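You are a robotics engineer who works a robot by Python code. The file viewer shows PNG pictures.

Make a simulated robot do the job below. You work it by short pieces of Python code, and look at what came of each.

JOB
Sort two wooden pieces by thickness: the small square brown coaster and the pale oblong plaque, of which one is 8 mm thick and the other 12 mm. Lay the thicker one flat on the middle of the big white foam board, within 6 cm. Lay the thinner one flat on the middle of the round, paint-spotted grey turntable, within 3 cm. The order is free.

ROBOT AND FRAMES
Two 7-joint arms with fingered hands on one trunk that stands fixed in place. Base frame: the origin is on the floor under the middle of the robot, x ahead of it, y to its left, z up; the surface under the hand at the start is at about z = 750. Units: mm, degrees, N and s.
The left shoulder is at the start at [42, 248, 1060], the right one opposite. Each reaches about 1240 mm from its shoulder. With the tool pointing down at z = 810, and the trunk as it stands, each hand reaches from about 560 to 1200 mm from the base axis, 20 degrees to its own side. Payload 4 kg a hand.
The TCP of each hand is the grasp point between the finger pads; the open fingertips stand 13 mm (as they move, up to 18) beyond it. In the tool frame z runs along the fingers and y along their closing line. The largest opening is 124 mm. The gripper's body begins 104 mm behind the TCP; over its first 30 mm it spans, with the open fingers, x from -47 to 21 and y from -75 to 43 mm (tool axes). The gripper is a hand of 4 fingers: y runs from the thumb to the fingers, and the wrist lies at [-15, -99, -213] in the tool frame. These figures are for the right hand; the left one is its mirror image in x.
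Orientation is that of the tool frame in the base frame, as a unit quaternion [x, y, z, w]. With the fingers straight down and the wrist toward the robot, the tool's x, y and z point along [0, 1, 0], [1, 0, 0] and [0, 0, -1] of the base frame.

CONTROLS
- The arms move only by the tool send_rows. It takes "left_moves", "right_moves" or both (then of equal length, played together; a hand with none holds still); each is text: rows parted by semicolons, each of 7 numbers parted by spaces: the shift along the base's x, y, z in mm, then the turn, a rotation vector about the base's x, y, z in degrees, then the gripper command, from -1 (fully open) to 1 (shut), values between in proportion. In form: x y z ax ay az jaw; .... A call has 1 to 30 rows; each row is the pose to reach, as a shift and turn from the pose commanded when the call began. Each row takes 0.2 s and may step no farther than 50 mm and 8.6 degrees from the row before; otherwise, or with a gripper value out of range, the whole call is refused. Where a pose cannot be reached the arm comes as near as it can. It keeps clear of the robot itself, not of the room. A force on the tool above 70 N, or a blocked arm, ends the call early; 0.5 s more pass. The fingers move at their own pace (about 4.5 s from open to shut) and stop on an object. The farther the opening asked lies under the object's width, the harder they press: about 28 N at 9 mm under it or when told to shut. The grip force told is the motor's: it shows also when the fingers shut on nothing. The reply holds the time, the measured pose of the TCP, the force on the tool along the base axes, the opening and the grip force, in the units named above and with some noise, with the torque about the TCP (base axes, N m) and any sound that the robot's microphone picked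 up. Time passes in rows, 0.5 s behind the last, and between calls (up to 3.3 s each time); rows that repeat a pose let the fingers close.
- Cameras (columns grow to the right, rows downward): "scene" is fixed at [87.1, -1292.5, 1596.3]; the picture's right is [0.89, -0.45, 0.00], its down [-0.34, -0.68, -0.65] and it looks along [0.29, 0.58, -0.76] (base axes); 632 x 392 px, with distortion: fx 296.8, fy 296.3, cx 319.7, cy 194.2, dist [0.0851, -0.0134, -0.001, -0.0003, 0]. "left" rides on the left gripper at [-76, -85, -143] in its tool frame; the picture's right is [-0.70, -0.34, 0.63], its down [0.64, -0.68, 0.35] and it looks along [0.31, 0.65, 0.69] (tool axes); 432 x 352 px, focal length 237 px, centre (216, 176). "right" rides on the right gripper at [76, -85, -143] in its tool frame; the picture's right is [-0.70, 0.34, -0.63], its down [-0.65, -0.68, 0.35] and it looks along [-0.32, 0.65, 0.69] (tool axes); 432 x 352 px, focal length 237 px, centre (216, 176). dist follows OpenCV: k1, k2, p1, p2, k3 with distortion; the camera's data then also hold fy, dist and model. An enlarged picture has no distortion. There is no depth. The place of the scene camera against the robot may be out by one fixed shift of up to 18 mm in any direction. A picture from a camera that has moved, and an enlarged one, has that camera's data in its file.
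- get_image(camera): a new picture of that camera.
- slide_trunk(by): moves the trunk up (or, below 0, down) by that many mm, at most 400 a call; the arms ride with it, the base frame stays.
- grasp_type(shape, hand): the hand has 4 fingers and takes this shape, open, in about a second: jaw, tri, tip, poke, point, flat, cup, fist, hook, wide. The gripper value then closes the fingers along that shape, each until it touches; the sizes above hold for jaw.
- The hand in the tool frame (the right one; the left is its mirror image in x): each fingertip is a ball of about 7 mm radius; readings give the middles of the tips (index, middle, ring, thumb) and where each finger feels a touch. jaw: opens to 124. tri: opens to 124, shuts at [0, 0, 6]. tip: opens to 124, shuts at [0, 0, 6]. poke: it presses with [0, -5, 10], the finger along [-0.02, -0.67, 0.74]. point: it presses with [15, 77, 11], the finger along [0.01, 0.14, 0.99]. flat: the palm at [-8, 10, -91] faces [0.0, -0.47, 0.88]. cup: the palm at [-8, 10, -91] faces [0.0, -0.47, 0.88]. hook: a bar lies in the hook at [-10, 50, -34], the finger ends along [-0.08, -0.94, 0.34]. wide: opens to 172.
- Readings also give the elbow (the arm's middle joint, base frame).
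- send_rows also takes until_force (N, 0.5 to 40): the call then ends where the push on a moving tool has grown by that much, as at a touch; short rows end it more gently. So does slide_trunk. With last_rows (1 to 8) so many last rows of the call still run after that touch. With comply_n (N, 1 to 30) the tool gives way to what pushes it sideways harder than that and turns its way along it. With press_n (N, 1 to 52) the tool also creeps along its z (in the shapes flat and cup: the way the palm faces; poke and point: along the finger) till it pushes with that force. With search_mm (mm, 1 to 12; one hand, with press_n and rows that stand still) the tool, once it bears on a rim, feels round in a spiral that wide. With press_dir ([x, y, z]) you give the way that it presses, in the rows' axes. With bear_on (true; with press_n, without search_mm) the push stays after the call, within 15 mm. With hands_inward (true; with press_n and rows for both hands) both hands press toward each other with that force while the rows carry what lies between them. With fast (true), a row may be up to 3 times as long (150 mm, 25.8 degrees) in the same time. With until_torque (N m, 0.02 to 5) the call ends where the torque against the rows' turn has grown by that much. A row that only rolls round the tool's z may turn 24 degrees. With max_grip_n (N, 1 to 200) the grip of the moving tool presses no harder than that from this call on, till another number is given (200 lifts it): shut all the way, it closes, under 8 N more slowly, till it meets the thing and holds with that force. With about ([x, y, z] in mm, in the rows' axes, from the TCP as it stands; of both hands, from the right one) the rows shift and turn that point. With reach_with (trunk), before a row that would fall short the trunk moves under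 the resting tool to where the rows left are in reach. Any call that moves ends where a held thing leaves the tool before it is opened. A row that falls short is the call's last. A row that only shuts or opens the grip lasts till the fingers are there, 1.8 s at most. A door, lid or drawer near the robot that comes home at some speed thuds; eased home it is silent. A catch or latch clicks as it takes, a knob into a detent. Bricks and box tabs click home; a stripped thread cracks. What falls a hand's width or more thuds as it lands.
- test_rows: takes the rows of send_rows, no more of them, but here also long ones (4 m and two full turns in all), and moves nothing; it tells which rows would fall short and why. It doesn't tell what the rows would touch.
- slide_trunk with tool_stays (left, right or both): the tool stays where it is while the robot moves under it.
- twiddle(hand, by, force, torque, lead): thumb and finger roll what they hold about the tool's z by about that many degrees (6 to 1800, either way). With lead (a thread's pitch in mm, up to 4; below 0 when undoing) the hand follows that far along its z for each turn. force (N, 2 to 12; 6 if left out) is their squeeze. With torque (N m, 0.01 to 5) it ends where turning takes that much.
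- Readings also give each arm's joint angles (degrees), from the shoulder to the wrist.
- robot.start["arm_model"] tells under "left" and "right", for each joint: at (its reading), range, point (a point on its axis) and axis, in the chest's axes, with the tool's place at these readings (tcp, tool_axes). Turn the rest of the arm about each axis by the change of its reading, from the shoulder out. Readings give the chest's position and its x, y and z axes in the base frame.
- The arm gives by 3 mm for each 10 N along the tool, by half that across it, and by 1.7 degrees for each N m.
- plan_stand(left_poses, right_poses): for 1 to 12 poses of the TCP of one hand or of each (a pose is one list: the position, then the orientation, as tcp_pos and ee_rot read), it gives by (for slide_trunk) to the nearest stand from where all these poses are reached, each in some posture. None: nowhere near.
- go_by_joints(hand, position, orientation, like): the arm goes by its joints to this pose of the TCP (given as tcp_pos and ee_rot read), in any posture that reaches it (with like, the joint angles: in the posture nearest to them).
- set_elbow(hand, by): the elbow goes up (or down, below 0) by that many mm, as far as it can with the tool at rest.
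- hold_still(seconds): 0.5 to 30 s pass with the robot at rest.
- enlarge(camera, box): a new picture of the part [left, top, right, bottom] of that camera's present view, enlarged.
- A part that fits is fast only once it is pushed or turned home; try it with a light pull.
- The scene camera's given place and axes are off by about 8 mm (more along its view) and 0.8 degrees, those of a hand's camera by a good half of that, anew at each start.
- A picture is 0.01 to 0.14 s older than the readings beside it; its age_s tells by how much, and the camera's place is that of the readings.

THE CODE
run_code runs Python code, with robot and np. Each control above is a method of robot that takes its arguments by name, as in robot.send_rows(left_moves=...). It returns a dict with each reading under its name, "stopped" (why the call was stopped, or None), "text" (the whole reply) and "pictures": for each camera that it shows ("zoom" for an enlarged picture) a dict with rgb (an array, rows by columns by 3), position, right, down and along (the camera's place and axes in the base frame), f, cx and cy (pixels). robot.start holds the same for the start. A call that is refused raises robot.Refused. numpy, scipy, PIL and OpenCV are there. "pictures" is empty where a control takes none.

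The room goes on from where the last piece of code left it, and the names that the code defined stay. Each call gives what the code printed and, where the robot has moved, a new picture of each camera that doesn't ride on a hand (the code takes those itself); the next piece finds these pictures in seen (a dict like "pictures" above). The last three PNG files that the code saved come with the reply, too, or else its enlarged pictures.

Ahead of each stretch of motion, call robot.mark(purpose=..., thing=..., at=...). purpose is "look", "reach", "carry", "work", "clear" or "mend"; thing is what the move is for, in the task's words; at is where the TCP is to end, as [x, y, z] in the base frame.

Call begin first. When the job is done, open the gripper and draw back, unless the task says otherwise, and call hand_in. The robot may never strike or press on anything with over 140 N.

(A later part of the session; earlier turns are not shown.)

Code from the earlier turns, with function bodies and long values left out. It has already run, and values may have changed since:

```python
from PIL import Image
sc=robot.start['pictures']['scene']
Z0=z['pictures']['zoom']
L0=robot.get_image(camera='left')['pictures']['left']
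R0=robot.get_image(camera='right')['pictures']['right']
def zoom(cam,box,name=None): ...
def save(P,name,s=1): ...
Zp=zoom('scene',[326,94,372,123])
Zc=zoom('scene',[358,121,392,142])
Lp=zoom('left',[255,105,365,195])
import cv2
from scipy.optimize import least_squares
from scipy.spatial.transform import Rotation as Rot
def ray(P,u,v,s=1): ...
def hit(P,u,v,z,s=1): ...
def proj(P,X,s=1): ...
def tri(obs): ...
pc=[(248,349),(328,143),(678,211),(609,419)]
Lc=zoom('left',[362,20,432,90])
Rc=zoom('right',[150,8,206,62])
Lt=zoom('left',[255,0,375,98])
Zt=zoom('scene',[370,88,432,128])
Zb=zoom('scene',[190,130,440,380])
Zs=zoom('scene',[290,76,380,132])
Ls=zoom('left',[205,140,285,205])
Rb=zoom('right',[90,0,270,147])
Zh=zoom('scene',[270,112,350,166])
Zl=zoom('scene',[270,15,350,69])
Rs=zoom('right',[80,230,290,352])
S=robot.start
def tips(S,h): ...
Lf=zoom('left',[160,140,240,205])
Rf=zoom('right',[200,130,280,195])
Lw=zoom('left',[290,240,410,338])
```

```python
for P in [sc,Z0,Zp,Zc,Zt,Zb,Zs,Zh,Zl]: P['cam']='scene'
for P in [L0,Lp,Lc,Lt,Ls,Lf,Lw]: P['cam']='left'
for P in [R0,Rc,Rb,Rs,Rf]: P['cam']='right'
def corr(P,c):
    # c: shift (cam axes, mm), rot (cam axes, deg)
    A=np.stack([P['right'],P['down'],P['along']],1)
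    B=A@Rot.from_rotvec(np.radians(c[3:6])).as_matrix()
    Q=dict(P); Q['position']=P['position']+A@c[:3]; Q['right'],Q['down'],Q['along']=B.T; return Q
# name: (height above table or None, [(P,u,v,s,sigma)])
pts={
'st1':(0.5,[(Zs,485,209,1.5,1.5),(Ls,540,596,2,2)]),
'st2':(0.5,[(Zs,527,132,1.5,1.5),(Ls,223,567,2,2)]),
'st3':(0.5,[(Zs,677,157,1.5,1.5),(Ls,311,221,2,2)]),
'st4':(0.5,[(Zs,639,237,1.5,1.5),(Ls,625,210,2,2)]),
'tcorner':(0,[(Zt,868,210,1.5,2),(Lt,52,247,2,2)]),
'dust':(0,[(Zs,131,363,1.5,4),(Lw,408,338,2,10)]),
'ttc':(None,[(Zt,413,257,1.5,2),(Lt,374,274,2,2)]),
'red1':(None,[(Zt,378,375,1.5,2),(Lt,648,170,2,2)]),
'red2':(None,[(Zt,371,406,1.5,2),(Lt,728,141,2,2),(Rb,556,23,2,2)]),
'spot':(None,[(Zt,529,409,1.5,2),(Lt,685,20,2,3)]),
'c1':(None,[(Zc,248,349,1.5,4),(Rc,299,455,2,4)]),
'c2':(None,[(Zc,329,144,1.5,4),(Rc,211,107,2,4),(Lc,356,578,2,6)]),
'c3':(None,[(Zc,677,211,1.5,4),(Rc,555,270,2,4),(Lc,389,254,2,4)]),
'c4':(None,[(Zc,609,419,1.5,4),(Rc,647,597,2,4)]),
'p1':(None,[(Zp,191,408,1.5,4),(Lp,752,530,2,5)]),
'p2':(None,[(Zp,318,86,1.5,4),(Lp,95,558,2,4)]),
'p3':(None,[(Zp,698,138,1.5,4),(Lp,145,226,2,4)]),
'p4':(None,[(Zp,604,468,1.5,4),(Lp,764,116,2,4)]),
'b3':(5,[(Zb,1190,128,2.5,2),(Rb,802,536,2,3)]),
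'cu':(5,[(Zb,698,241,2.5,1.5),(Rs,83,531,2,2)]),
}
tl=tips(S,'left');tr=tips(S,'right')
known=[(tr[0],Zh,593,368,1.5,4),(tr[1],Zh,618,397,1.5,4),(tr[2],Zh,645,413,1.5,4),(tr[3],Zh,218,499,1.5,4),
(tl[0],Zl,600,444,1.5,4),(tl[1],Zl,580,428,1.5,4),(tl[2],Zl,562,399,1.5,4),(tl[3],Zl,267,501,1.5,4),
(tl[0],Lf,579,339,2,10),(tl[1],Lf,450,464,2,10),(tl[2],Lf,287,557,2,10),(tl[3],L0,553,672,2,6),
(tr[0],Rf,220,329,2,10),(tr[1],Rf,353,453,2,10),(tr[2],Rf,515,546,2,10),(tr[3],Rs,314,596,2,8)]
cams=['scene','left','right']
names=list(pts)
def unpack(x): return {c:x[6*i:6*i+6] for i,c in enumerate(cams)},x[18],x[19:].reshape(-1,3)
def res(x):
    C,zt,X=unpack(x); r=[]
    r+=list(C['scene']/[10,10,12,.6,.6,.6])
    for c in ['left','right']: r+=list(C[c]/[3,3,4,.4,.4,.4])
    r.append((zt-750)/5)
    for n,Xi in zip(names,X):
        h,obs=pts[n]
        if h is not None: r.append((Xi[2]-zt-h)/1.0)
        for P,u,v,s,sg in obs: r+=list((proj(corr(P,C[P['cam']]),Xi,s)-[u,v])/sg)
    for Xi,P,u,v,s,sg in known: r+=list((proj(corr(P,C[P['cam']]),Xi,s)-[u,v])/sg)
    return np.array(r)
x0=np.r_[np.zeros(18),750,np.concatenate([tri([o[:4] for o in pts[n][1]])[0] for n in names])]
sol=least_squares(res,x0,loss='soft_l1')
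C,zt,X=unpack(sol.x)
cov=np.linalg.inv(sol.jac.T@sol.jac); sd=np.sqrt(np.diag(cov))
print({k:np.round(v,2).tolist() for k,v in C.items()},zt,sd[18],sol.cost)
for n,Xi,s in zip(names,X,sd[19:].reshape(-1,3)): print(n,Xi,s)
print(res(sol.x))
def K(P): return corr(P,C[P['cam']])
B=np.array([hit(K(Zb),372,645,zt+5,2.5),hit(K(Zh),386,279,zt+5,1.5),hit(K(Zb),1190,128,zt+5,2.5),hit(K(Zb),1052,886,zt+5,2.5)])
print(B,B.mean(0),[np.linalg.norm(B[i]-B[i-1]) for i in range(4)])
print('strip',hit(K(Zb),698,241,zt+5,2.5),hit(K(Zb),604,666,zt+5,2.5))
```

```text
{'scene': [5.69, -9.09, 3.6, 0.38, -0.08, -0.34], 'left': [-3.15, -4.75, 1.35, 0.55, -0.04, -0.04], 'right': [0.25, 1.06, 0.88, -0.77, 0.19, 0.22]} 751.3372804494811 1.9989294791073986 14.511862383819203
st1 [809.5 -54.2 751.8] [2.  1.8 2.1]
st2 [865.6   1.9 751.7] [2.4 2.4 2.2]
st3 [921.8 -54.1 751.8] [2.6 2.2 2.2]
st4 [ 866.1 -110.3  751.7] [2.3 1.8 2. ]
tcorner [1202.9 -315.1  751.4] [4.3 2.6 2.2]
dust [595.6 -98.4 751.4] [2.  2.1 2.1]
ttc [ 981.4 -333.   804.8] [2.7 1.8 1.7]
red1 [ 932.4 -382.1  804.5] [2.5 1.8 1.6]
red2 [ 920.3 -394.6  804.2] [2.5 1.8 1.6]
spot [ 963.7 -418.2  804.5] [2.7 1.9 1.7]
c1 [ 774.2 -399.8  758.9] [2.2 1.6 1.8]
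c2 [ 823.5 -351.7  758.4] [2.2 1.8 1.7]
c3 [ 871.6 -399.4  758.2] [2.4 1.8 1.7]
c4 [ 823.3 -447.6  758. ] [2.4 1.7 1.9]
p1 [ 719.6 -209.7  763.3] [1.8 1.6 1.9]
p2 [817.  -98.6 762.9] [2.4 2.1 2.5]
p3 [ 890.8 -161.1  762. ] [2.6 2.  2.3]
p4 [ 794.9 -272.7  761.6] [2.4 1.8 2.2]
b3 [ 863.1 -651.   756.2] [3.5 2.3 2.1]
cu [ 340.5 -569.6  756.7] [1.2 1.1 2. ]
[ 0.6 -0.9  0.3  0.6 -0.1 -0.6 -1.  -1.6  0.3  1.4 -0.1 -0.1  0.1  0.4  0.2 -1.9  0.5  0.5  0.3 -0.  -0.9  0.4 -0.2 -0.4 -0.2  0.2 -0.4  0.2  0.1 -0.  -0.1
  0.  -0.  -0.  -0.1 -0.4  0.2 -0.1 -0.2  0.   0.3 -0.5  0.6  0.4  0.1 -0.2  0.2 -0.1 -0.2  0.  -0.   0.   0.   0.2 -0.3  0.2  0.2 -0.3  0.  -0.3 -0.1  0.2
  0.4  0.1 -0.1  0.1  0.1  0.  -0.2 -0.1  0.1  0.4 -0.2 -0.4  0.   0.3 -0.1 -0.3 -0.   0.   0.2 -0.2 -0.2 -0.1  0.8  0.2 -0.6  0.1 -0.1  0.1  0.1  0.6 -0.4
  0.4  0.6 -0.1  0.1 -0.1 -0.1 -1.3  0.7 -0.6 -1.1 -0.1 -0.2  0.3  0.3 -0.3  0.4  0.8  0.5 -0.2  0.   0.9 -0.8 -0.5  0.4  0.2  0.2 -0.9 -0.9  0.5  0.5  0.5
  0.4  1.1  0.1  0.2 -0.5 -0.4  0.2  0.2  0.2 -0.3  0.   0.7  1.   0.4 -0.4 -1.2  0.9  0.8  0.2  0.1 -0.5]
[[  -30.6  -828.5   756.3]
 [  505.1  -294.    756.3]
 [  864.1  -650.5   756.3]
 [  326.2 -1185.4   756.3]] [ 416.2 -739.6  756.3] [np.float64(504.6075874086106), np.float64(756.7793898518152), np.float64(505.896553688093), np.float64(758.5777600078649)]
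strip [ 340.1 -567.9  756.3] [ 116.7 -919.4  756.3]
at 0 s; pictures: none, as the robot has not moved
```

```python
PX=dict(zip(names,X))
def box(c,yaw,a,b,z0,t):
    u=np.array([np.cos(np.radians(yaw)),np.sin(np.radians(yaw)),0]); v=np.array([-u[1],u[0],0])
    q=[np.r_[c[:2],z0]+sa*a/2*u+sb*b/2*v for sa,sb in [(-1,-1),(1,-1),(1,1),(-1,1)]]
    return np.array(q+[p+[0,0,t] for p in q])
def sil(P,kind):
    im=cv2.GaussianBlur(P['rgb'].astype(np.float32),(0,0),0.8)
    sat=(im[...,0]-im[...,2])/(im.sum(-1)+1)
    return sat
from scipy.spatial import ConvexHull
def contour(P,c,th):
    s=sil(P,0); m=(s>th).astype(np.uint8)
    n,lab=cv2.connectedComponents(m); uv=proj(K(P),c).astype(int)
    uv=np.minimum(uv,[m.shape[1]-3,m.shape[0]-3])
    m=(lab==lab[uv[1],uv[0]]).astype(np.uint8)
    cs=max(cv2.findContours(m,cv2.RETR_EXTERNAL,cv2.CHAIN_APPROX_NONE)[0],key=len)[:,0].astype(float)
    return cs[(cs[:,0]>1)&(cs[:,1]>1)&(cs[:,0]<m.shape[1]-2)&(cs[:,1]<m.shape[0]-2)]
cc=np.mean([PX['c%d'%i] for i in range(1,5)],0); pcn=np.mean([PX['p%d'%i] for i in range(1,5)],0)
def yawof(n):
    d=PX[n+'2']-PX[n+'1']+PX[n+'3']-PX[n+'4']; e=PX[n+'4']-PX[n+'1']+PX[n+'3']-PX[n+'2']
    return np.degrees(np.arctan2(d[1],d[0])),np.degrees(np.arctan2(e[1],e[0]))
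print(cc,pcn,yawof('c'),yawof('p'))
def draw(P,boxes,s):
    im=cv2.resize(P['rgb'],None,fx=s,fy=s,interpolation=cv2.INTER_CUBIC)
    im=np.clip(im*1.3,0,255).astype(np.uint8)
    for Bx,col in boxes:
        uv=proj(K(P),Bx,s)
        for i in range(4):
            for a,b in [(i,(i+1)%4),(4+i,4+(i+1)%4),(i,i+4)]:
                cv2.line(im,tuple((uv[a]*16).astype(int)),tuple((uv[b]*16).astype(int)),col,1,cv2.LINE_AA,4)
    return im
yc=np.mean(yawof('c'))+45; yp=np.mean(yawof('p'))+45
Image.fromarray(np.vstack([np.hstack([draw(Zc,[(box(cc,yc,69,69,zt,t),(0,255,0))],1.2) for t in (8,12)]),np.hstack([draw(Zp,[(box(pcn,yp,149,99,zt,t),(0,255,0))],1.2) for t in (8,12)])])).save('ov.png')
# bowl rim
def fitcircle(obs,x0):
    def r(x):
        return [np.linalg.norm(hit(K(P),u,v,x[2],s)[:2]-x[:2])-x[3] for P,u,v,s in obs]
    q=least_squares(r,x0); return q.x,np.array(r(q.x))
obs=[(Zs,541,482,1.5),(Zs,636,427,1.5),(Zs,734,488,1.5),(Zs,640,544,1.5),(Zs,580,438,1.5),(Zs,700,443,1.5),(L0,744,228,2),(L0,835,163,2),(L0,775,184,2),(L0,800,272,2),(Rb,300,80,2),(Rb,255,124,2),(Rb,150,78,2),(Rb,275,22,2)]
print('bowl',fitcircle(obs,[740,-320,785,45]))
print('jar',tri([(K(Z0),426,300,1),(K(Rb),693,342,2)]))
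print('brush top',tri([(K(Zs),838,48,1.5),(K(L0),463,215,2)]))
print('tt rim',fitcircle([(Zt,136,238,1.5),(Zt,693,290,1.5),(Zt,380,110,1.5),(Zt,450,421,1.5),(Lt,88,430,2),(Lt,738,110,2),(Lt,240,558,2),(Lt,300,107,2)],[981,-333,804,90]))
```

```text
[ 823.1 -399.6  758.3] [ 805.6 -185.5  762.4] (np.float64(44.623633296761454), np.float64(-44.460539992896564)) (np.float64(49.047618232933324), np.float64(-40.1254183599578))
bowl (array([ 738.8, -321.2,  779.9,   42.9]), array([-1.2,  1.2, -0.4, -1.1, -0.7,  1.1, -0.5,  1.3, -0.3,  0.3, -0.5,  0.4,  1.5, -0.9]))
jar (array([ 849.4, -535.9,  788.9]), array([0.9, 0.9]))
brush top (array([ 951.9, -136.4,  842.9]), array([0.5, 0.5]))
tt rim (array([ 981.7, -332.8,  804. ,   89.6]), array([-0.1, -0.3,  0.6,  0.7, -0.8, -0.6,  0.3,  0.4]))
at 0 s; pictures: ov.png
```

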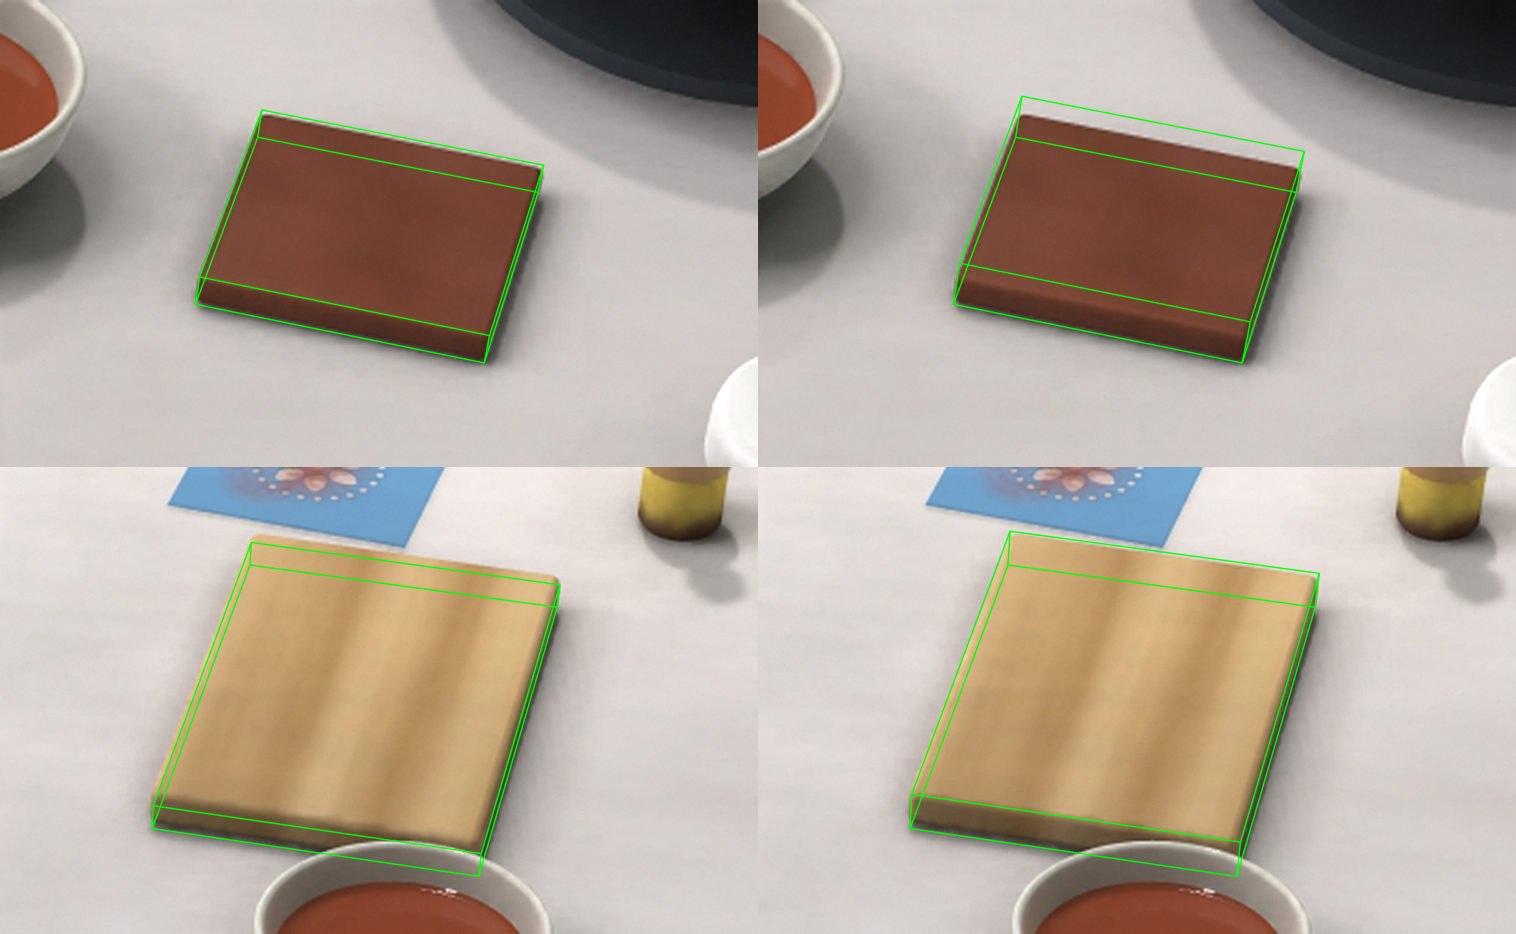

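```python
Rd=Rot.from_matrix(np.array([[0,1,0],[1,0,0],[0,0,-1]]).T)
def ori(yaw,pitch=0,roll=0): return Rot.from_euler('z',yaw,degrees=True)*Rot.from_euler('y',pitch,degrees=True)*Rot.from_euler('x',roll,degrees=True)*Rd
def pose(p,yaw): return list(map(float,p))+list(map(float,ori(yaw).as_quat()))
for h,ps in [('left',[pose([823,-400,768],-45)]),('left',[pose([981,-333,822],-35)]),('right',[pose([823,-400,768],-45),pose([981,-333,822],-45),pose([805,-185,768],-41),pose([416,-740,772],-41)])]:
    print(h,robot.plan_stand(**{h+'_poses':ps})['text'])
p0=np.array(S['right_tcp_pos'])
def row(p,yaw,p0,j=-1): return ' '.join('%.1f'%v for v in np.array(p)-p0)+' 0 0 %.1f %.2f'%(yaw,j)
print(robot.test_rows(right_moves=';'.join(row(p,y,p0) for p,y in [([823,-400,850],-45),([823,-400,768],-45),([823,-400,850],-45),([981,-333,850],-45),([981,-333,820],-45),([981,-333,870],-45),([805,-185,870],-41),([805,-185,768],-41),([805,-185,850],-41),([416,-740,850],-45),([416,-740,770],-45)]))['text'])
p0=np.array(S['left_tcp_pos'])
print(robot.test_rows(left_moves=';'.join(row(p,y,p0) for p,y in [([823,-400,850],-45),([823,-400,768],-45),([823,-400,850],-45),([981,-333,850],-35),([981,-333,820],-35)]))['text'])
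print(robot.test_rows(left_moves=';'.join(row(p,y,p0) for p,y in [([627,120,1003],0)]))['text'])
```

```text
left by: -200.0
left by: None
right by: -100.0
right hand would fall short: row 7, 8, 9 (row 7: the arm would meet the other arm; short by 6.0 mm and 0.0 degrees; another posture of the arm reaches the last pose; with reach_with the robot looks for a place from which the rows are in reach)
right fingertips at the last pose, as now bent (base frame): [[470.0, -783.0, 766.0], [458.0, -795.0, 766.0], [446.0, -808.0, 771.0], [366.0, -691.0, 770.0]]
left hand would fall short: row 4, 5 (row 4: joint 2 at its end (1 is at the shoulder); short by 7.0 mm and 0.0 degrees; the last pose is in reach with the trunk moved by -50.0 mm; with reach_with the robot looks for a place from which the rows are in reach)
left fingertips at the last pose, as now bent (base frame): [[1030.0, -378.0, 817.0], [1040.0, -364.0, 817.0], [1051.0, -351.0, 822.0], [922.0, -292.0, 822.0]]
every row is in reach
left fingertips at the last pose, as now bent (base frame): [[693.0, 113.0, 1000.0], [693.0, 130.0, 1000.0], [694.0, 147.0, 1005.0], [555.0, 121.0, 1005.0]]
at 0 s; pictures: scene
```

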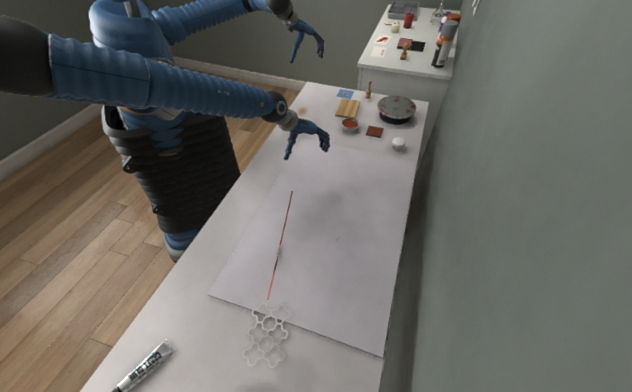

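```python
from math import comb
cmd={h:[np.array(S[h+'_tcp_pos'],float),Rot.from_quat(S[h+'_ee_rot'])] for h in ('left','right')}
jaw={'left':-1.0,'right':-1.0}
def J(gap): return float(np.clip(1-2*gap/124,-1,1))
def bez(Ps,n=400):
    Ps=np.array(Ps,float);k=len(Ps)-1;t=np.linspace(0,1,n)[:,None]
    return sum(comb(k,i)*t**i*(1-t)**(k-i)*Ps[i] for i in range(k+1))
def ease(n,a=0.3):
    t=np.linspace(0,1,1001); v=np.minimum(1,np.minimum(t,1-t)/a); v=np.sin(v*np.pi/2)
    s=np.cumsum(v); s=(s-s[0])/(s[-1]-s[0]); return np.interp(np.arange(1,n+1)/n,t,s)
def rows(h,ctrl,R1=None,j1=None,n=10,rspan=(0,1),jspan=(0,1)):
    p0,R0_=cmd[h]; c=bez([p0]+list(ctrl)); L=np.r_[0,np.cumsum(np.linalg.norm(np.diff(c,axis=0),axis=1))]
    rv=np.degrees((R1*R0_.inv()).as_rotvec()) if R1 is not None else np.zeros(3)
    j0=jaw[h]; j1=j0 if j1 is None else j1; out=[]
    for i,s in enumerate(ease(n)):
        p=np.array([np.interp(s*L[-1],L,c[:,k]) for k in range(3)])
        fr=np.clip((s-rspan[0])/(rspan[1]-rspan[0]),0,1); fj=np.clip(((i+1)/n-jspan[0])/(jspan[1]-jspan[0]),0,1)
        out.append(np.r_[p-p0,rv*fr,j0+(j1-j0)*fj])
    return np.array(out)
def txt(A): return '; '.join(' '.join('%.2f'%v for v in r[:6])+' %.3f'%r[6] for r in A)
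def steps(A):
    d=np.diff(np.vstack([np.zeros(7),A]),axis=0); return np.linalg.norm(d[:,:3],axis=1).max(),np.linalg.norm(d[:,3:6],axis=1).max()
def show(r,hs=('right',)):
    print('\n'.join(l for l in r['text'].split('\n') if not any(l.startswith(o+'_') for o in ('left','right') if o not in hs)))
    for h in hs: print(h,'tips base',tips(r,h).round(1).tolist())
def send(mv,**kw):
    global last
    r=robot.send_rows(**{h+'_moves':txt(A) for h,A in mv.items()},**kw); last=r
    for h,A in mv.items():
        if r['stopped']: cmd[h]=[np.array(r[h+'_tcp_pos'],float),Rot.from_quat(r[h+'_ee_rot'])]
        else: cmd[h]=[cmd[h][0]+A[-1,:3],Rot.from_rotvec(np.radians(A[-1,3:6]))*cmd[h][1]]
        jaw[h]=A[-1,6]
    print('stopped:',r['stopped']); show(r,tuple(mv)); return r
def pic(cam):
    P=robot.get_image(camera=cam)['pictures'][cam]; P['cam']=cam; return P
def zoom(cam,box):
    P=robot.enlarge(camera=cam,box=[int(b) for b in box])['pictures']['zoom']; P['cam']=cam; return P
tgt=[823.1,-399.6,800]
A=rows('right',[[650,-465,917],[823,-400,915],tgt],ori(-45),J(86),n=15,rspan=(0,0.85),jspan=(0.1,0.8))
print(steps(A)); t=robot.test_rows(right_moves=txt(A)); print(t['text'])
if 'every row' in t['text']:
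    robot.mark(purpose='reach',thing='small square brown coaster',at=[823,-400,768])
    r=robot.grasp_type(shape='tri',hand='right'); show(r)
    r=send({'right':A})
    R1=pic('right'); save(R1,'r1.png',2)
    L1=pic('left'); save(L1,'l1.png',2)
    Z1=zoom('scene',[330,95,410,150]); save(Z1,'z1.png',1.5)
```

```text
(np.float64(42.65917737052042), np.float64(4.51349558825689))
every row is in reach
right fingertips at the last pose, as now bent (base frame): [[877.0, -442.0, 796.0], [865.0, -454.0, 796.0], [853.0, -467.0, 801.0], [773.0, -350.0, 800.0]]
t: 0.9
right_tcp_pos: [403.3, -556.7, 916.9]
right_ee_rot: [0.707, 0.707, 0.0, -0.001]
right_contact_force: [0.5, -0.6, -0.7]
right_wrist_torque: [0.01, 0.0, -0.02]
right_finger_gap: 124.0
right_grasp_force: 0.0
right_shape: tri
right_fingertips: [[9.6, 69.5, 5.7], [-8.8, 68.2, 5.9], [-24.1, -11.2, -64.7], [0.2, -68.5, 0.9]]
right_joint angles: [40.1, 134.3, -46.5, 139.1, 91.3, -24.6, 30.3]
right_elbow: [-115.4, -640.2, 1366.4]
trunk travel left (down, up): [-223.0, 254.0]
chest position: [6.4, -3.5, 1065.1]
chest axes: [[0.9874, 0.0005, -0.1584], [0.0, 1.0, 0.0031], [0.1584, -0.0031, 0.9874]]
right tips base [[472.8, -547.1, 911.1], [471.5, -565.5, 910.9], [392.2, -580.9, 981.6], [334.8, -556.5, 916.1]]
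stopped: None
t: 5.3
right_tcp_pos: [823.7, -399.7, 800.3]
right_ee_rot: [0.924, 0.383, 0.0, 0.003]
right_contact_force: [0.3, -0.4, 0.9]
right_wrist_torque: [0.03, 0.04, 0.0]
right_finger_gap: 86.4
right_grasp_force: 0.1
right_shape: tri
right_fingertips: [[9.0, 50.2, 4.9], [-9.1, 50.7, 4.2], [-23.5, -9.9, -67.1], [0.1, -51.0, 3.7]]
right_joint angles: [-47.4, 138.5, 35.8, 99.7, 69.8, -62.4, 106.7]
right_elbow: [394.2, -574.2, 1257.8]
right joints allow a turn about the tool's z of: [100.0, -240.0]
trunk travel left (down, up): [-223.0, 254.0]
chest position: [8.7, -3.5, 1063.8]
chest axes: [[0.987, 0.0004, -0.1608], [0.0, 1.0, 0.0023], [0.1608, -0.0022, 0.987]]
right tips base [[865.6, -428.8, 795.7], [853.1, -442.0, 796.4], [799.9, -409.0, 867.4], [787.7, -363.6, 796.3]]
at 5 s; pictures: scene, r1.png, l1.png, z1.png
```

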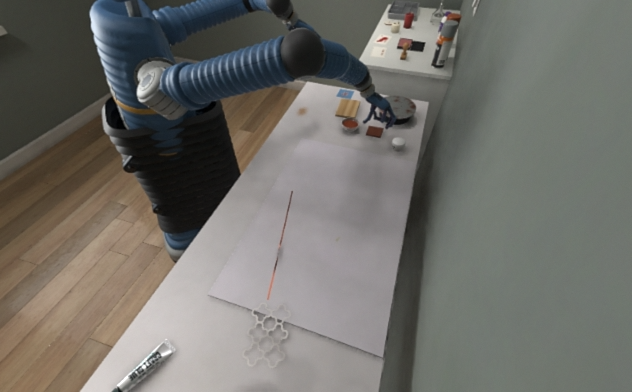

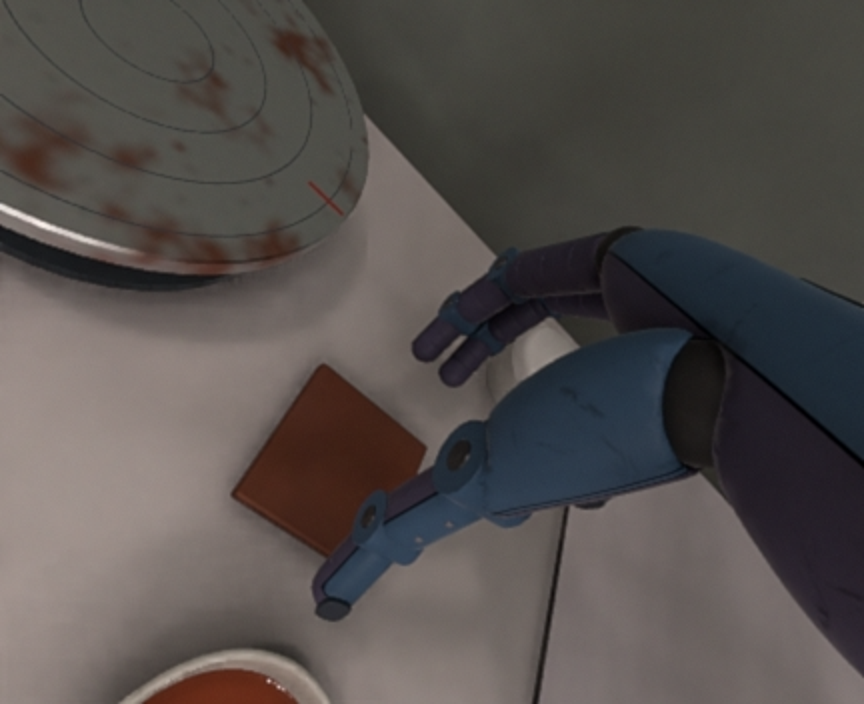

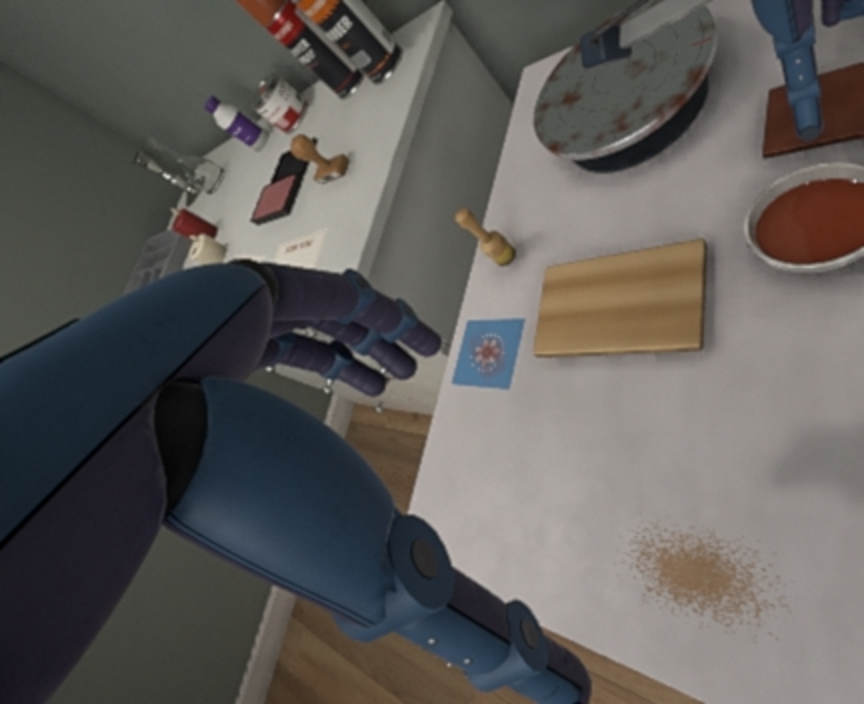

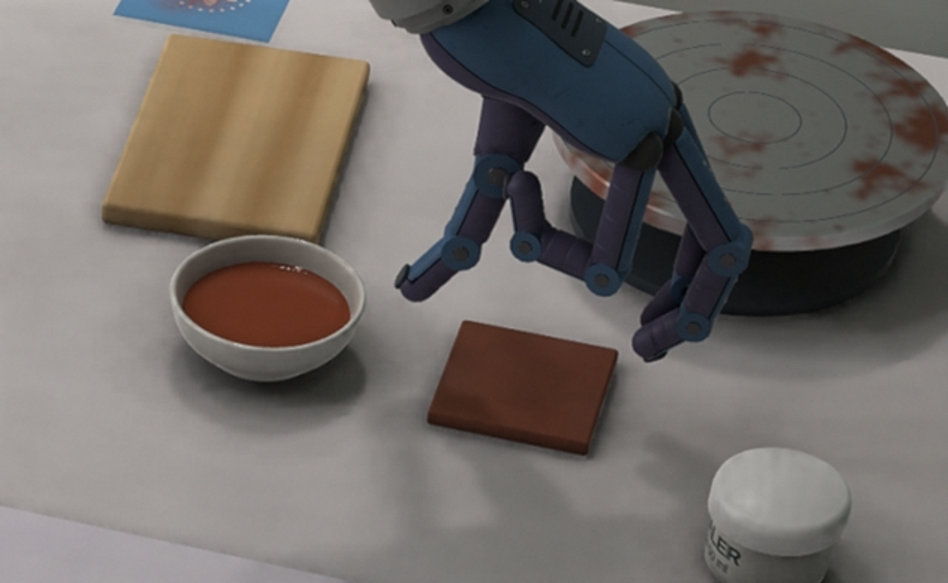

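```python
R1c=zoom('right',[105,160,245,290]); 
im=draw(R1c,[(box(cc,45,69,69,zt,8),(0,255,0))],2)
for p in tips(last,'right'): cv2.circle(im,tuple(proj(K(R1c),p,2).astype(int)),3,(255,255,0),-1)
Image.fromarray(im).save('a.png')
print(proj(K(Z1),tips(last,'right'),1.5))
for n,uv in [('c2',(232,494)),('c3',(323,364)),('c4',(427,448)),('red1',(310,182)),('red2',(342,214))]:
    print(n,PX[n],hit(K(R1),*uv,PX[n][2],2),proj(K(R1),PX[n],2))
print([np.linalg.norm(hit(K(R1),u,v,780,2)[:2]-[738.8,-321.2]) for u,v in [(240,649),(300,668),(160,674)]])
```

```text
[[660.5 318.9]
 [654.4 342.4]
 [527.3 187. ]
 [420.1 283.6]]
c2 [ 823.5 -351.7  758.4] [ 824.8 -349.6  758.4] [238.4 496.2]
c3 [ 871.6 -399.4  758.2] [ 872.1 -398.2  758.2] [325.4 364.9]
c4 [ 823.3 -447.6  758. ] [ 824.5 -446.5  758. ] [429.1 450. ]
red1 [ 932.4 -382.1  804.5] [ 933.  -381.7  804.5] [311.  183.5]
red2 [ 920.3 -394.6  804.2] [ 921.1 -393.7  804.2] [344.4 216. ]
[np.float64(43.99886100203035), np.float64(43.161102747089124), np.float64(43.96899358594255)]
at 5 s; pictures: a.png
```

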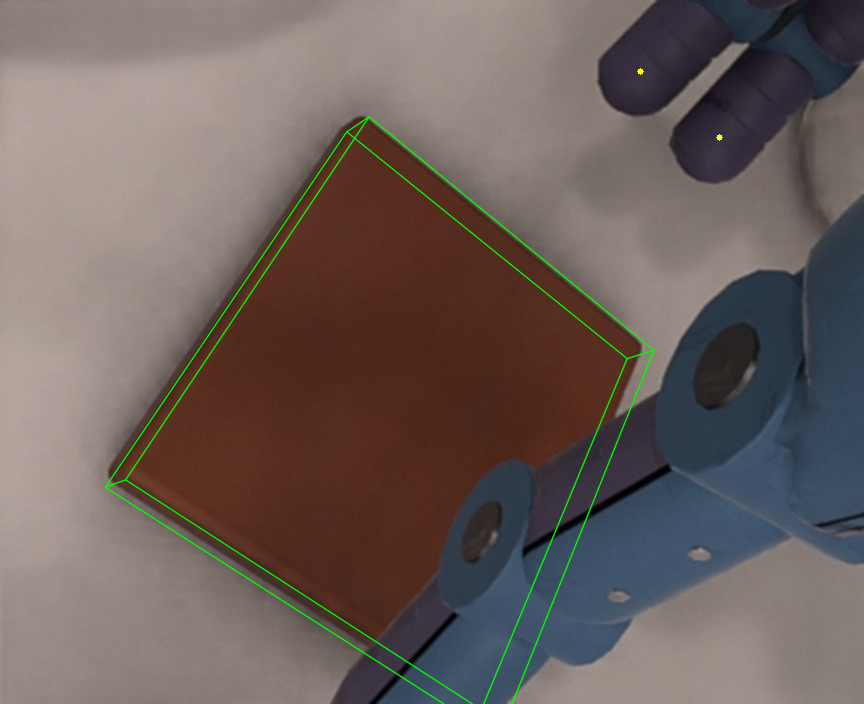

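```python
def down(h,xy,zs,j=None):
    p0=cmd[h][0]; out=[]
    for i,z in enumerate(zs):
        f=min(1,(i+1)/3); out.append(np.r_[(np.array(xy)-p0[:2])*f,z-p0[2],0,0,0,jaw[h] if j is None else j])
    return np.array(out)
robot.mark(purpose='reach',thing='small square brown coaster',at=[823.5,-398.8,762])
A=down('right',[823.4,-398.7],[795,790,785,780,775,771,768,766,764.5,763.5,762.5,761.5,760.5,759.5,758.5])
r=send({'right':A},until_force=3)
Z2=zoom('scene',[352,112,398,142]); save(Z2,'z2.png',1.5)
R2=zoom('right',[105,160,245,320]); save(R2,'r2.png',2)
```

```text
stopped: stopped in row 15 (right hand): the force on the tool changed by as much as was asked; the commanded pose now lies on the row's line, as far along as the tool got
t: 9.1
right_tcp_pos: [822.0, -399.1, 761.2]
right_ee_rot: [0.924, 0.383, 0.0, 0.004]
right_contact_force: [-1.0, -0.3, 1.4]
right_wrist_torque: [-0.06, -0.06, -0.02]
right_finger_gap: 86.9
right_grasp_force: 0.0
right_shape: tri
right_fingertips: [[9.0, 50.2, 4.9], [-8.2, 49.5, 4.0], [-23.5, -9.9, -67.1], [0.1, -51.0, 3.7]]
right_touch: [[12.6, 51.7, 12.9], -, -, -]
right_joint angles: [-50.3, 139.1, 35.1, 99.4, 67.1, -60.9, 109.7]
right_elbow: [404.0, -574.1, 1240.5]
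right joints allow a turn about the tool's z of: [90.0, -60.0]
trunk travel left (down, up): [-223.0, 254.0]
chest position: [8.7, -3.4, 1063.7]
chest axes: [[0.987, 0.0004, -0.1608], [0.0, 1.0, 0.0022], [0.1608, -0.0022, 0.987]]
stopped in row 15 (right hand): the force on the tool changed by as much as was asked; the commanded pose now lies on the row's line, as far along as the tool got
right tips base [[863.9, -428.2, 756.6], [851.2, -439.9, 757.6], [798.2, -408.2, 828.3], [786.0, -363.0, 757.1]]
at 9 s; pictures: scene, z2.png, r2.png
```

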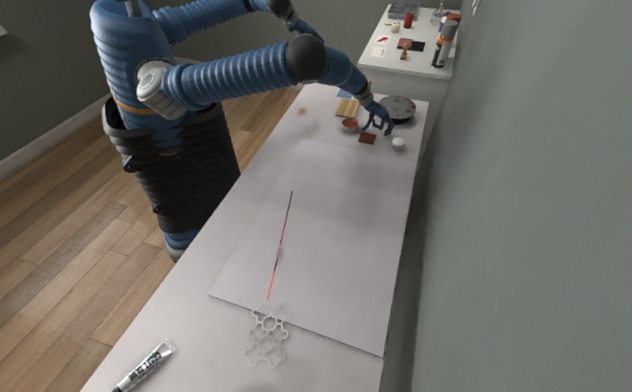

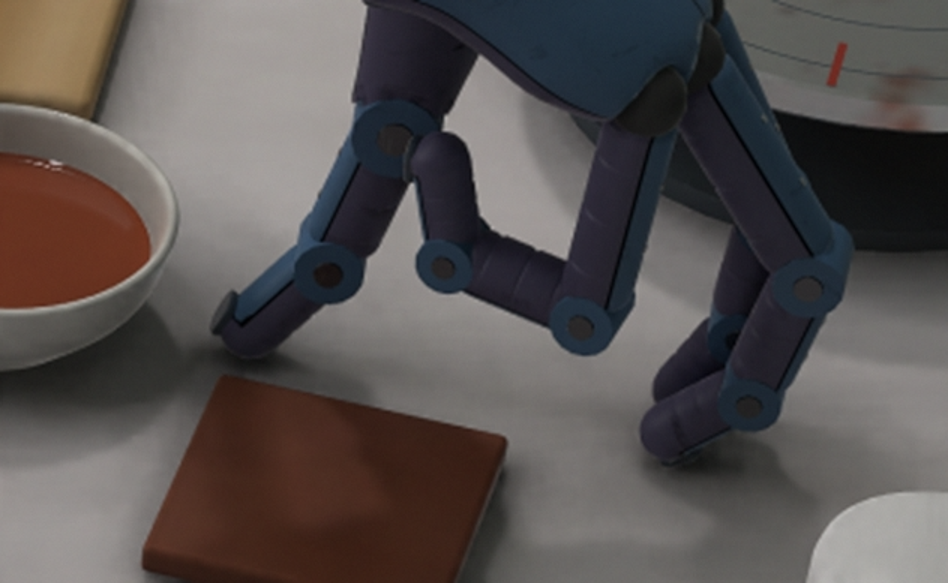

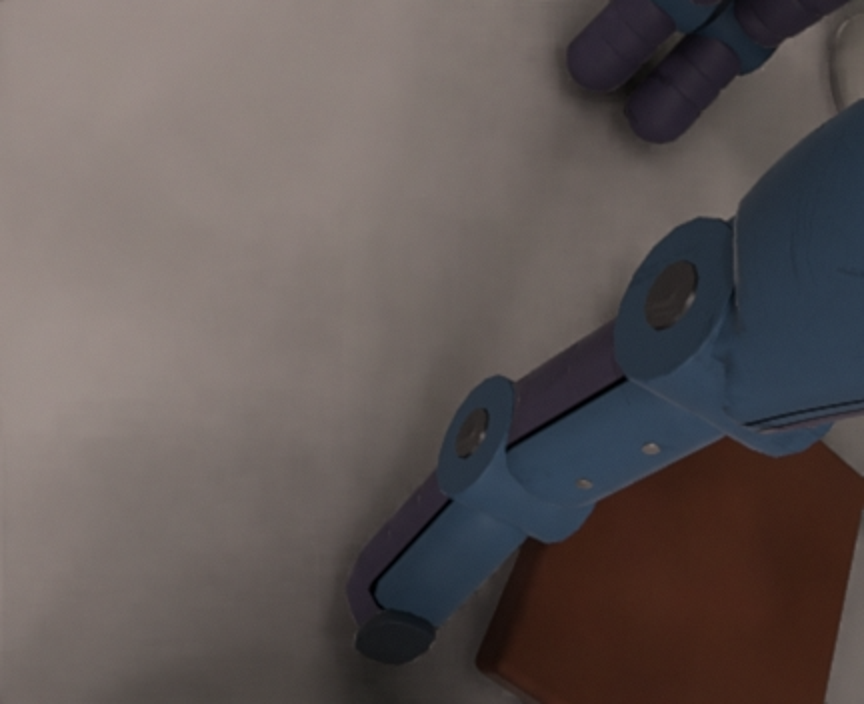

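```python
Z3=zoom('scene',[350,125,384,148]); save(Z3,'z3.png',1.5)
Z4=zoom('scene',[320,75,430,160]); save(Z4,'z4.png',1.5)
R3=pic('right'); save(R3,'r3.png',2)
```

```text
at 9 s; pictures: z3.png, z4.png, r3.png
```

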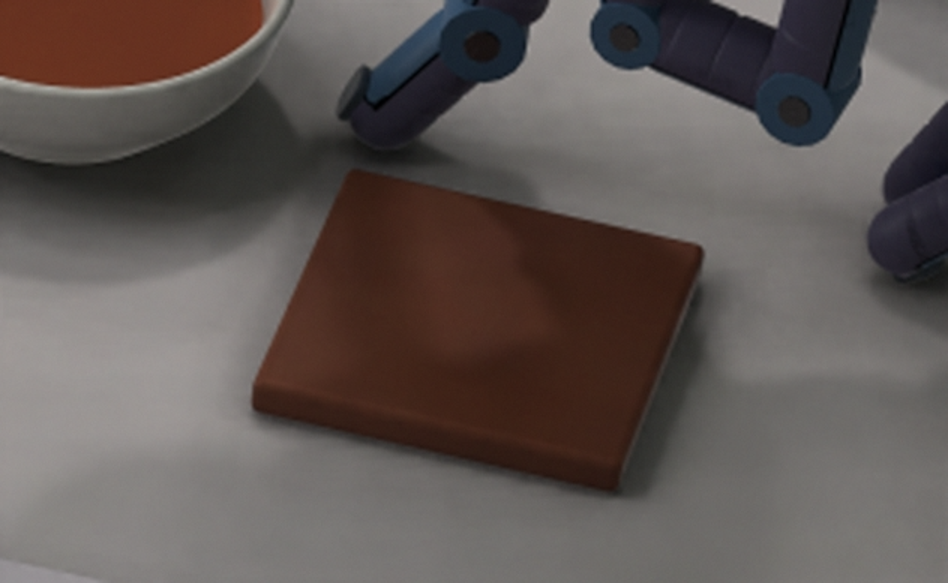

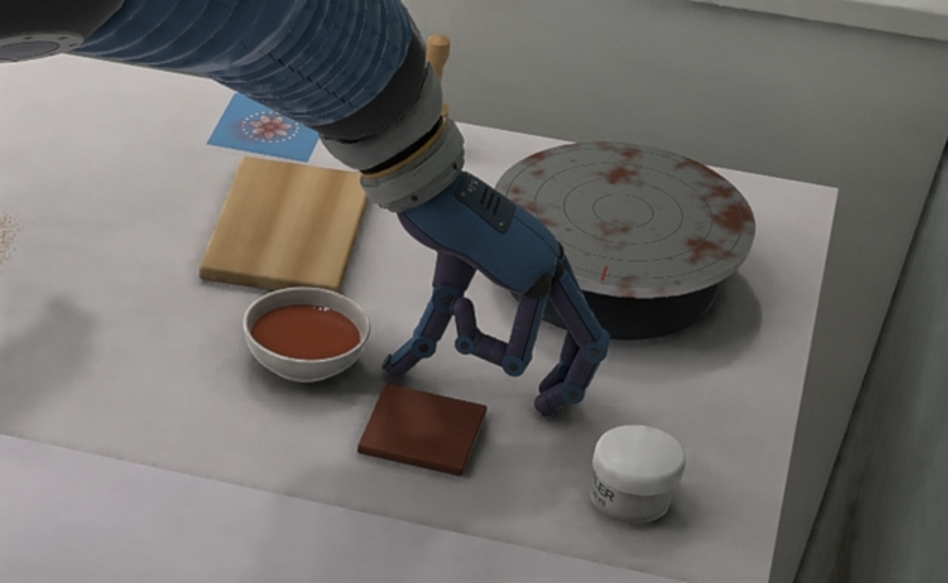

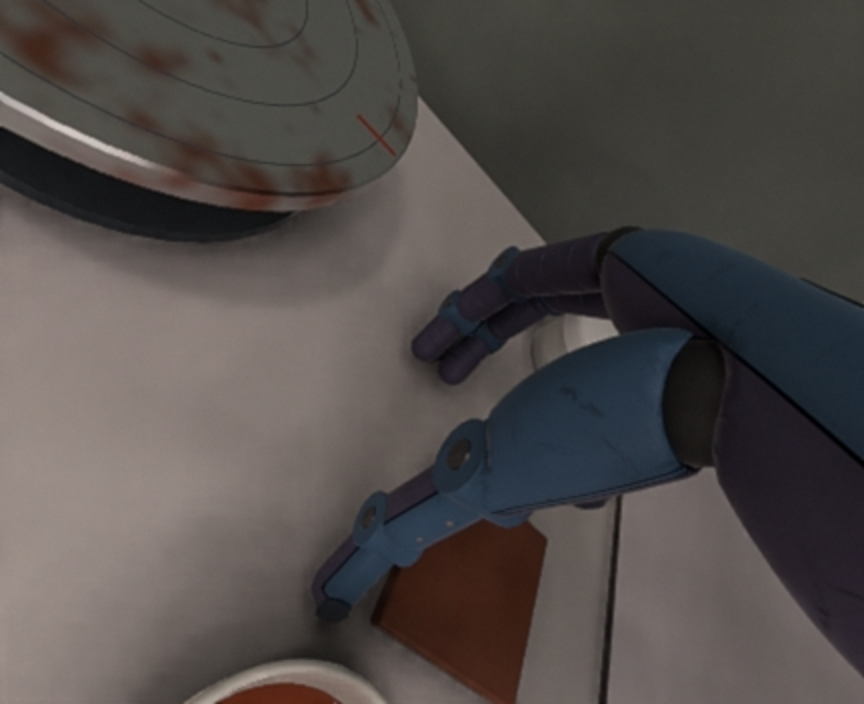

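```python
q=np.array([hit(K(Z3),u,v,758.4,1.5) for u,v in [(253,383),(350,168),(704,246),(618,460)]])
print(q,q.mean(0))
d=q[1]-q[0]+q[2]-q[3]; e=q[3]-q[0]+q[2]-q[1]; print(np.degrees(np.arctan2(d[1],d[0])),np.degrees(np.arctan2(e[1],e[0])))
print(hit(K(R3),375,619,758.4,2),hit(K(R3),547,539,758.4,2))
Rt=Rot.from_quat(last['right_ee_rot'])
print('in tool',Rt.inv().apply(q-last['right_tcp_pos']))
print('bowl,jar in tool',Rt.inv().apply(np.array([[738.8,-321.2,780],[849.4,-535.9,789]])-last['right_tcp_pos']))
print('old scene',np.mean([hit(K(Zc),*p,758.4,1.5) for p in pc],0))
```

```text
[[ 719.5 -422.5  758.4]
 [ 769.7 -375.4  758.4]
 [ 816.9 -425.4  758.4]
 [ 767.7 -471.1  758.4]] [ 768.5 -423.6  758.4]
43.04554284632471 -45.91452650764198
[ 773.6 -373.9  758.4] [ 769.6 -470.9  758.4]
in tool [[-89.  -55.9   2.7]
 [-20.2 -53.7   2.5]
 [-22.2  14.9   3. ]
 [-89.3  12.5   3.2]]
bowl,jar in tool [[  -3.8 -113.8  -19.6]
 [ -77.5  116.3  -26.7]]
old scene [ 823.3 -399.4  758.4]
at 9 s; pictures: none, as the robot has not moved
```

```python
cmd['right']=[np.array([823.4,-398.7,761.1]),ori(-45)]
ex=np.array([.7071,.7071,0]);ey=np.array([.7071,-.7071,0]);ez=np.array([0,0,1.])
p0=cmd['right'][0]; g=np.array([769.9,-423.0,761.8])
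ctrl=[p0+2*ey+26*ez,p0-42*ex+6*ey+18*ez,g+22*ez,g+20*ez,g]
A=rows('right',ctrl,ori(-46.2),None,n=9)
for a in A:
    th=p0+a[:3]-51*ey; t=Rt.inv().apply(th-last['right_tcp_pos'])
    print(a[:3],t[:2],'bowl clr %.1f'%(np.linalg.norm(th[:2]-[738.8,-321.2])-43-9))
print(robot.test_rows(right_moves=txt(A))['text'])
```

```text
[-0.  -0.4  3.4] [  1. -50.] bowl clr 12.1
[-2.6 -4.  11.2] [ -3.4 -49.2] bowl clr 12.6
[-10.3 -11.   16.8] [-13.8 -49.7] bowl clr 12.9
[-20.2 -17.3  19.2] [-25.3 -52.2] bowl clr 13.2
[-31.3 -22.   20. ] [-36.4 -56.7] bowl clr 13.8
[-43.  -24.6  19.3] [-46.5 -63.2] bowl clr 14.3
[-52.4 -24.5  13.1] [-53.1 -69.9] bowl clr 14.1
[-53.5 -24.3   4.1] [-53.7 -70.9] bowl clr 13.9
[-53.5 -24.3   0.7] [-53.7 -71. ] bowl clr 13.9
every row is in reach
right fingertips at the last pose, as now bent (base frame): [[810.0, -452.0, 757.0], [798.0, -464.0, 758.0], [745.0, -432.0, 829.0], [734.0, -386.0, 758.0]]
at 9 s; pictures: scene
```

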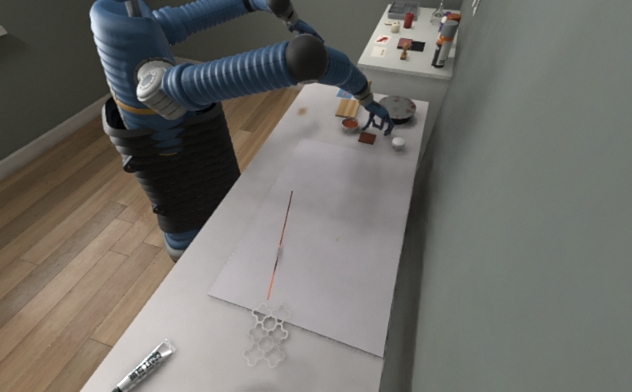

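```python
robot.mark(purpose='reach',thing='small square brown coaster',at=g.tolist())
A=rows('right',ctrl,ori(-46.2),None,n=10)
r=send({'right':A})
Z5=zoom('scene',[342,115,392,150]); save(Z5,'z5.png',1.5)
R5=zoom('right',[105,160,265,330]); save(R5,'r5.png',2)
```

```text
stopped: None
t: 11.4
right_tcp_pos: [769.0, -423.5, 763.9]
right_ee_rot: [0.927, 0.375, 0.0, 0.001]
right_contact_force: [0.4, 0.2, -0.6]
right_wrist_torque: [0.02, 0.02, 0.02]
right_finger_gap: 87.1
right_grasp_force: 0.0
right_shape: tri
right_fingertips: [[9.0, 50.2, 4.9], [-8.2, 49.5, 4.0], [-23.5, -9.9, -67.1], [0.1, -51.0, 3.7]]
right_joint angles: [-46.5, 134.0, 32.4, 106.7, 63.9, -62.7, 112.4]
right_elbow: [368.3, -608.9, 1249.1]
right joints allow a turn about the tool's z of: [90.0, -60.0]
trunk travel left (down, up): [-223.0, 254.0]
chest position: [8.7, -3.7, 1063.8]
chest axes: [[0.987, 0.0003, -0.1607], [0.0001, 1.0, 0.0025], [0.1607, -0.0025, 0.987]]
right tips base [[810.4, -453.3, 759.1], [797.5, -464.8, 760.0], [745.2, -432.6, 831.0], [733.6, -386.8, 760.1]]
at 11 s; pictures: scene, z5.png, r5.png
```

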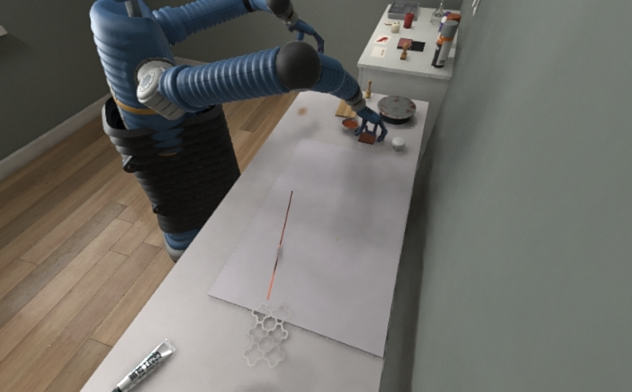

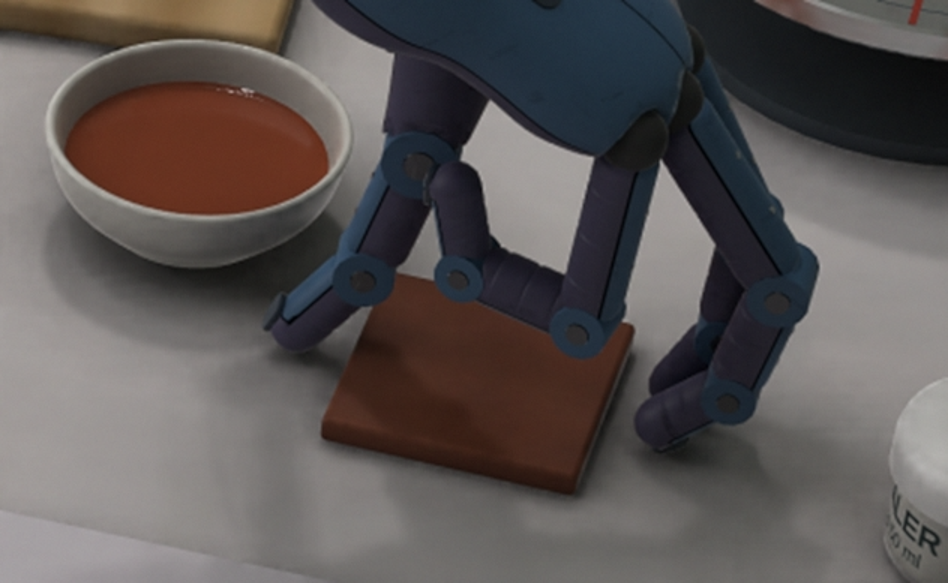

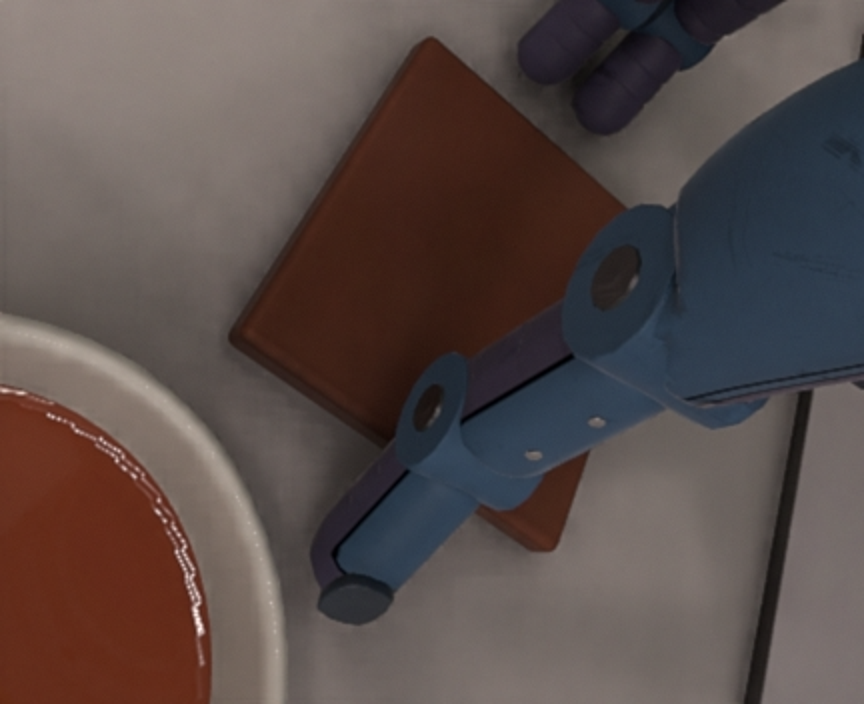

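```python
robot.mark(purpose='reach',thing='small square brown coaster',at=[769.5,-423.2,761.5])
A=np.array([[0,0,-2.3,0,0,0,J(81)],[0,0,-2.3,0,0,0,1.0]])
r=send({'right':A},max_grip_n=12)
Z6=zoom('scene',[350,120,392,148]); save(Z6,'z6.png',1.5)
R6=zoom('right',[105,160,265,330]); save(R6,'r6.png',2)
```

```text
stopped: None
t: 13.3
right_tcp_pos: [768.4, -422.1, 763.2]
right_ee_rot: [0.927, 0.375, 0.001, 0.001]
right_contact_force: [0.7, -0.5, 5.3]
right_wrist_torque: [0.06, 0.05, 0.01]
right_finger_gap: 66.7
right_grasp_force: 11.5
right_shape: tri
right_fingertips: [[9.3, 40.2, 5.2], [-8.4, 40.7, 3.9], [-24.3, -10.2, -73.5], [-0.1, -41.4, 4.8]]
right_touch: [[10.4, 36.5, 6.8], [-8.5, 35.1, 5.0], -, [0.2, -35.1, 5.2]]
right_joint angles: [-46.6, 134.0, 32.4, 106.8, 63.8, -62.6, 112.5]
right_elbow: [366.0, -610.0, 1245.4]
right joints allow a turn about the tool's z of: [90.0, -60.0]
trunk travel left (down, up): [-223.0, 254.0]
chest position: [8.2, -3.5, 1063.8]
chest axes: [[0.9871, 0.0003, -0.1602], [0.0, 1.0, 0.0023], [0.1602, -0.0022, 0.9871]]
right tips base [[803.0, -444.5, 758.1], [790.7, -457.2, 759.4], [743.7, -431.6, 836.6], [739.6, -392.4, 758.3]]
at 13 s; pictures: scene, z6.png, r6.png
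```

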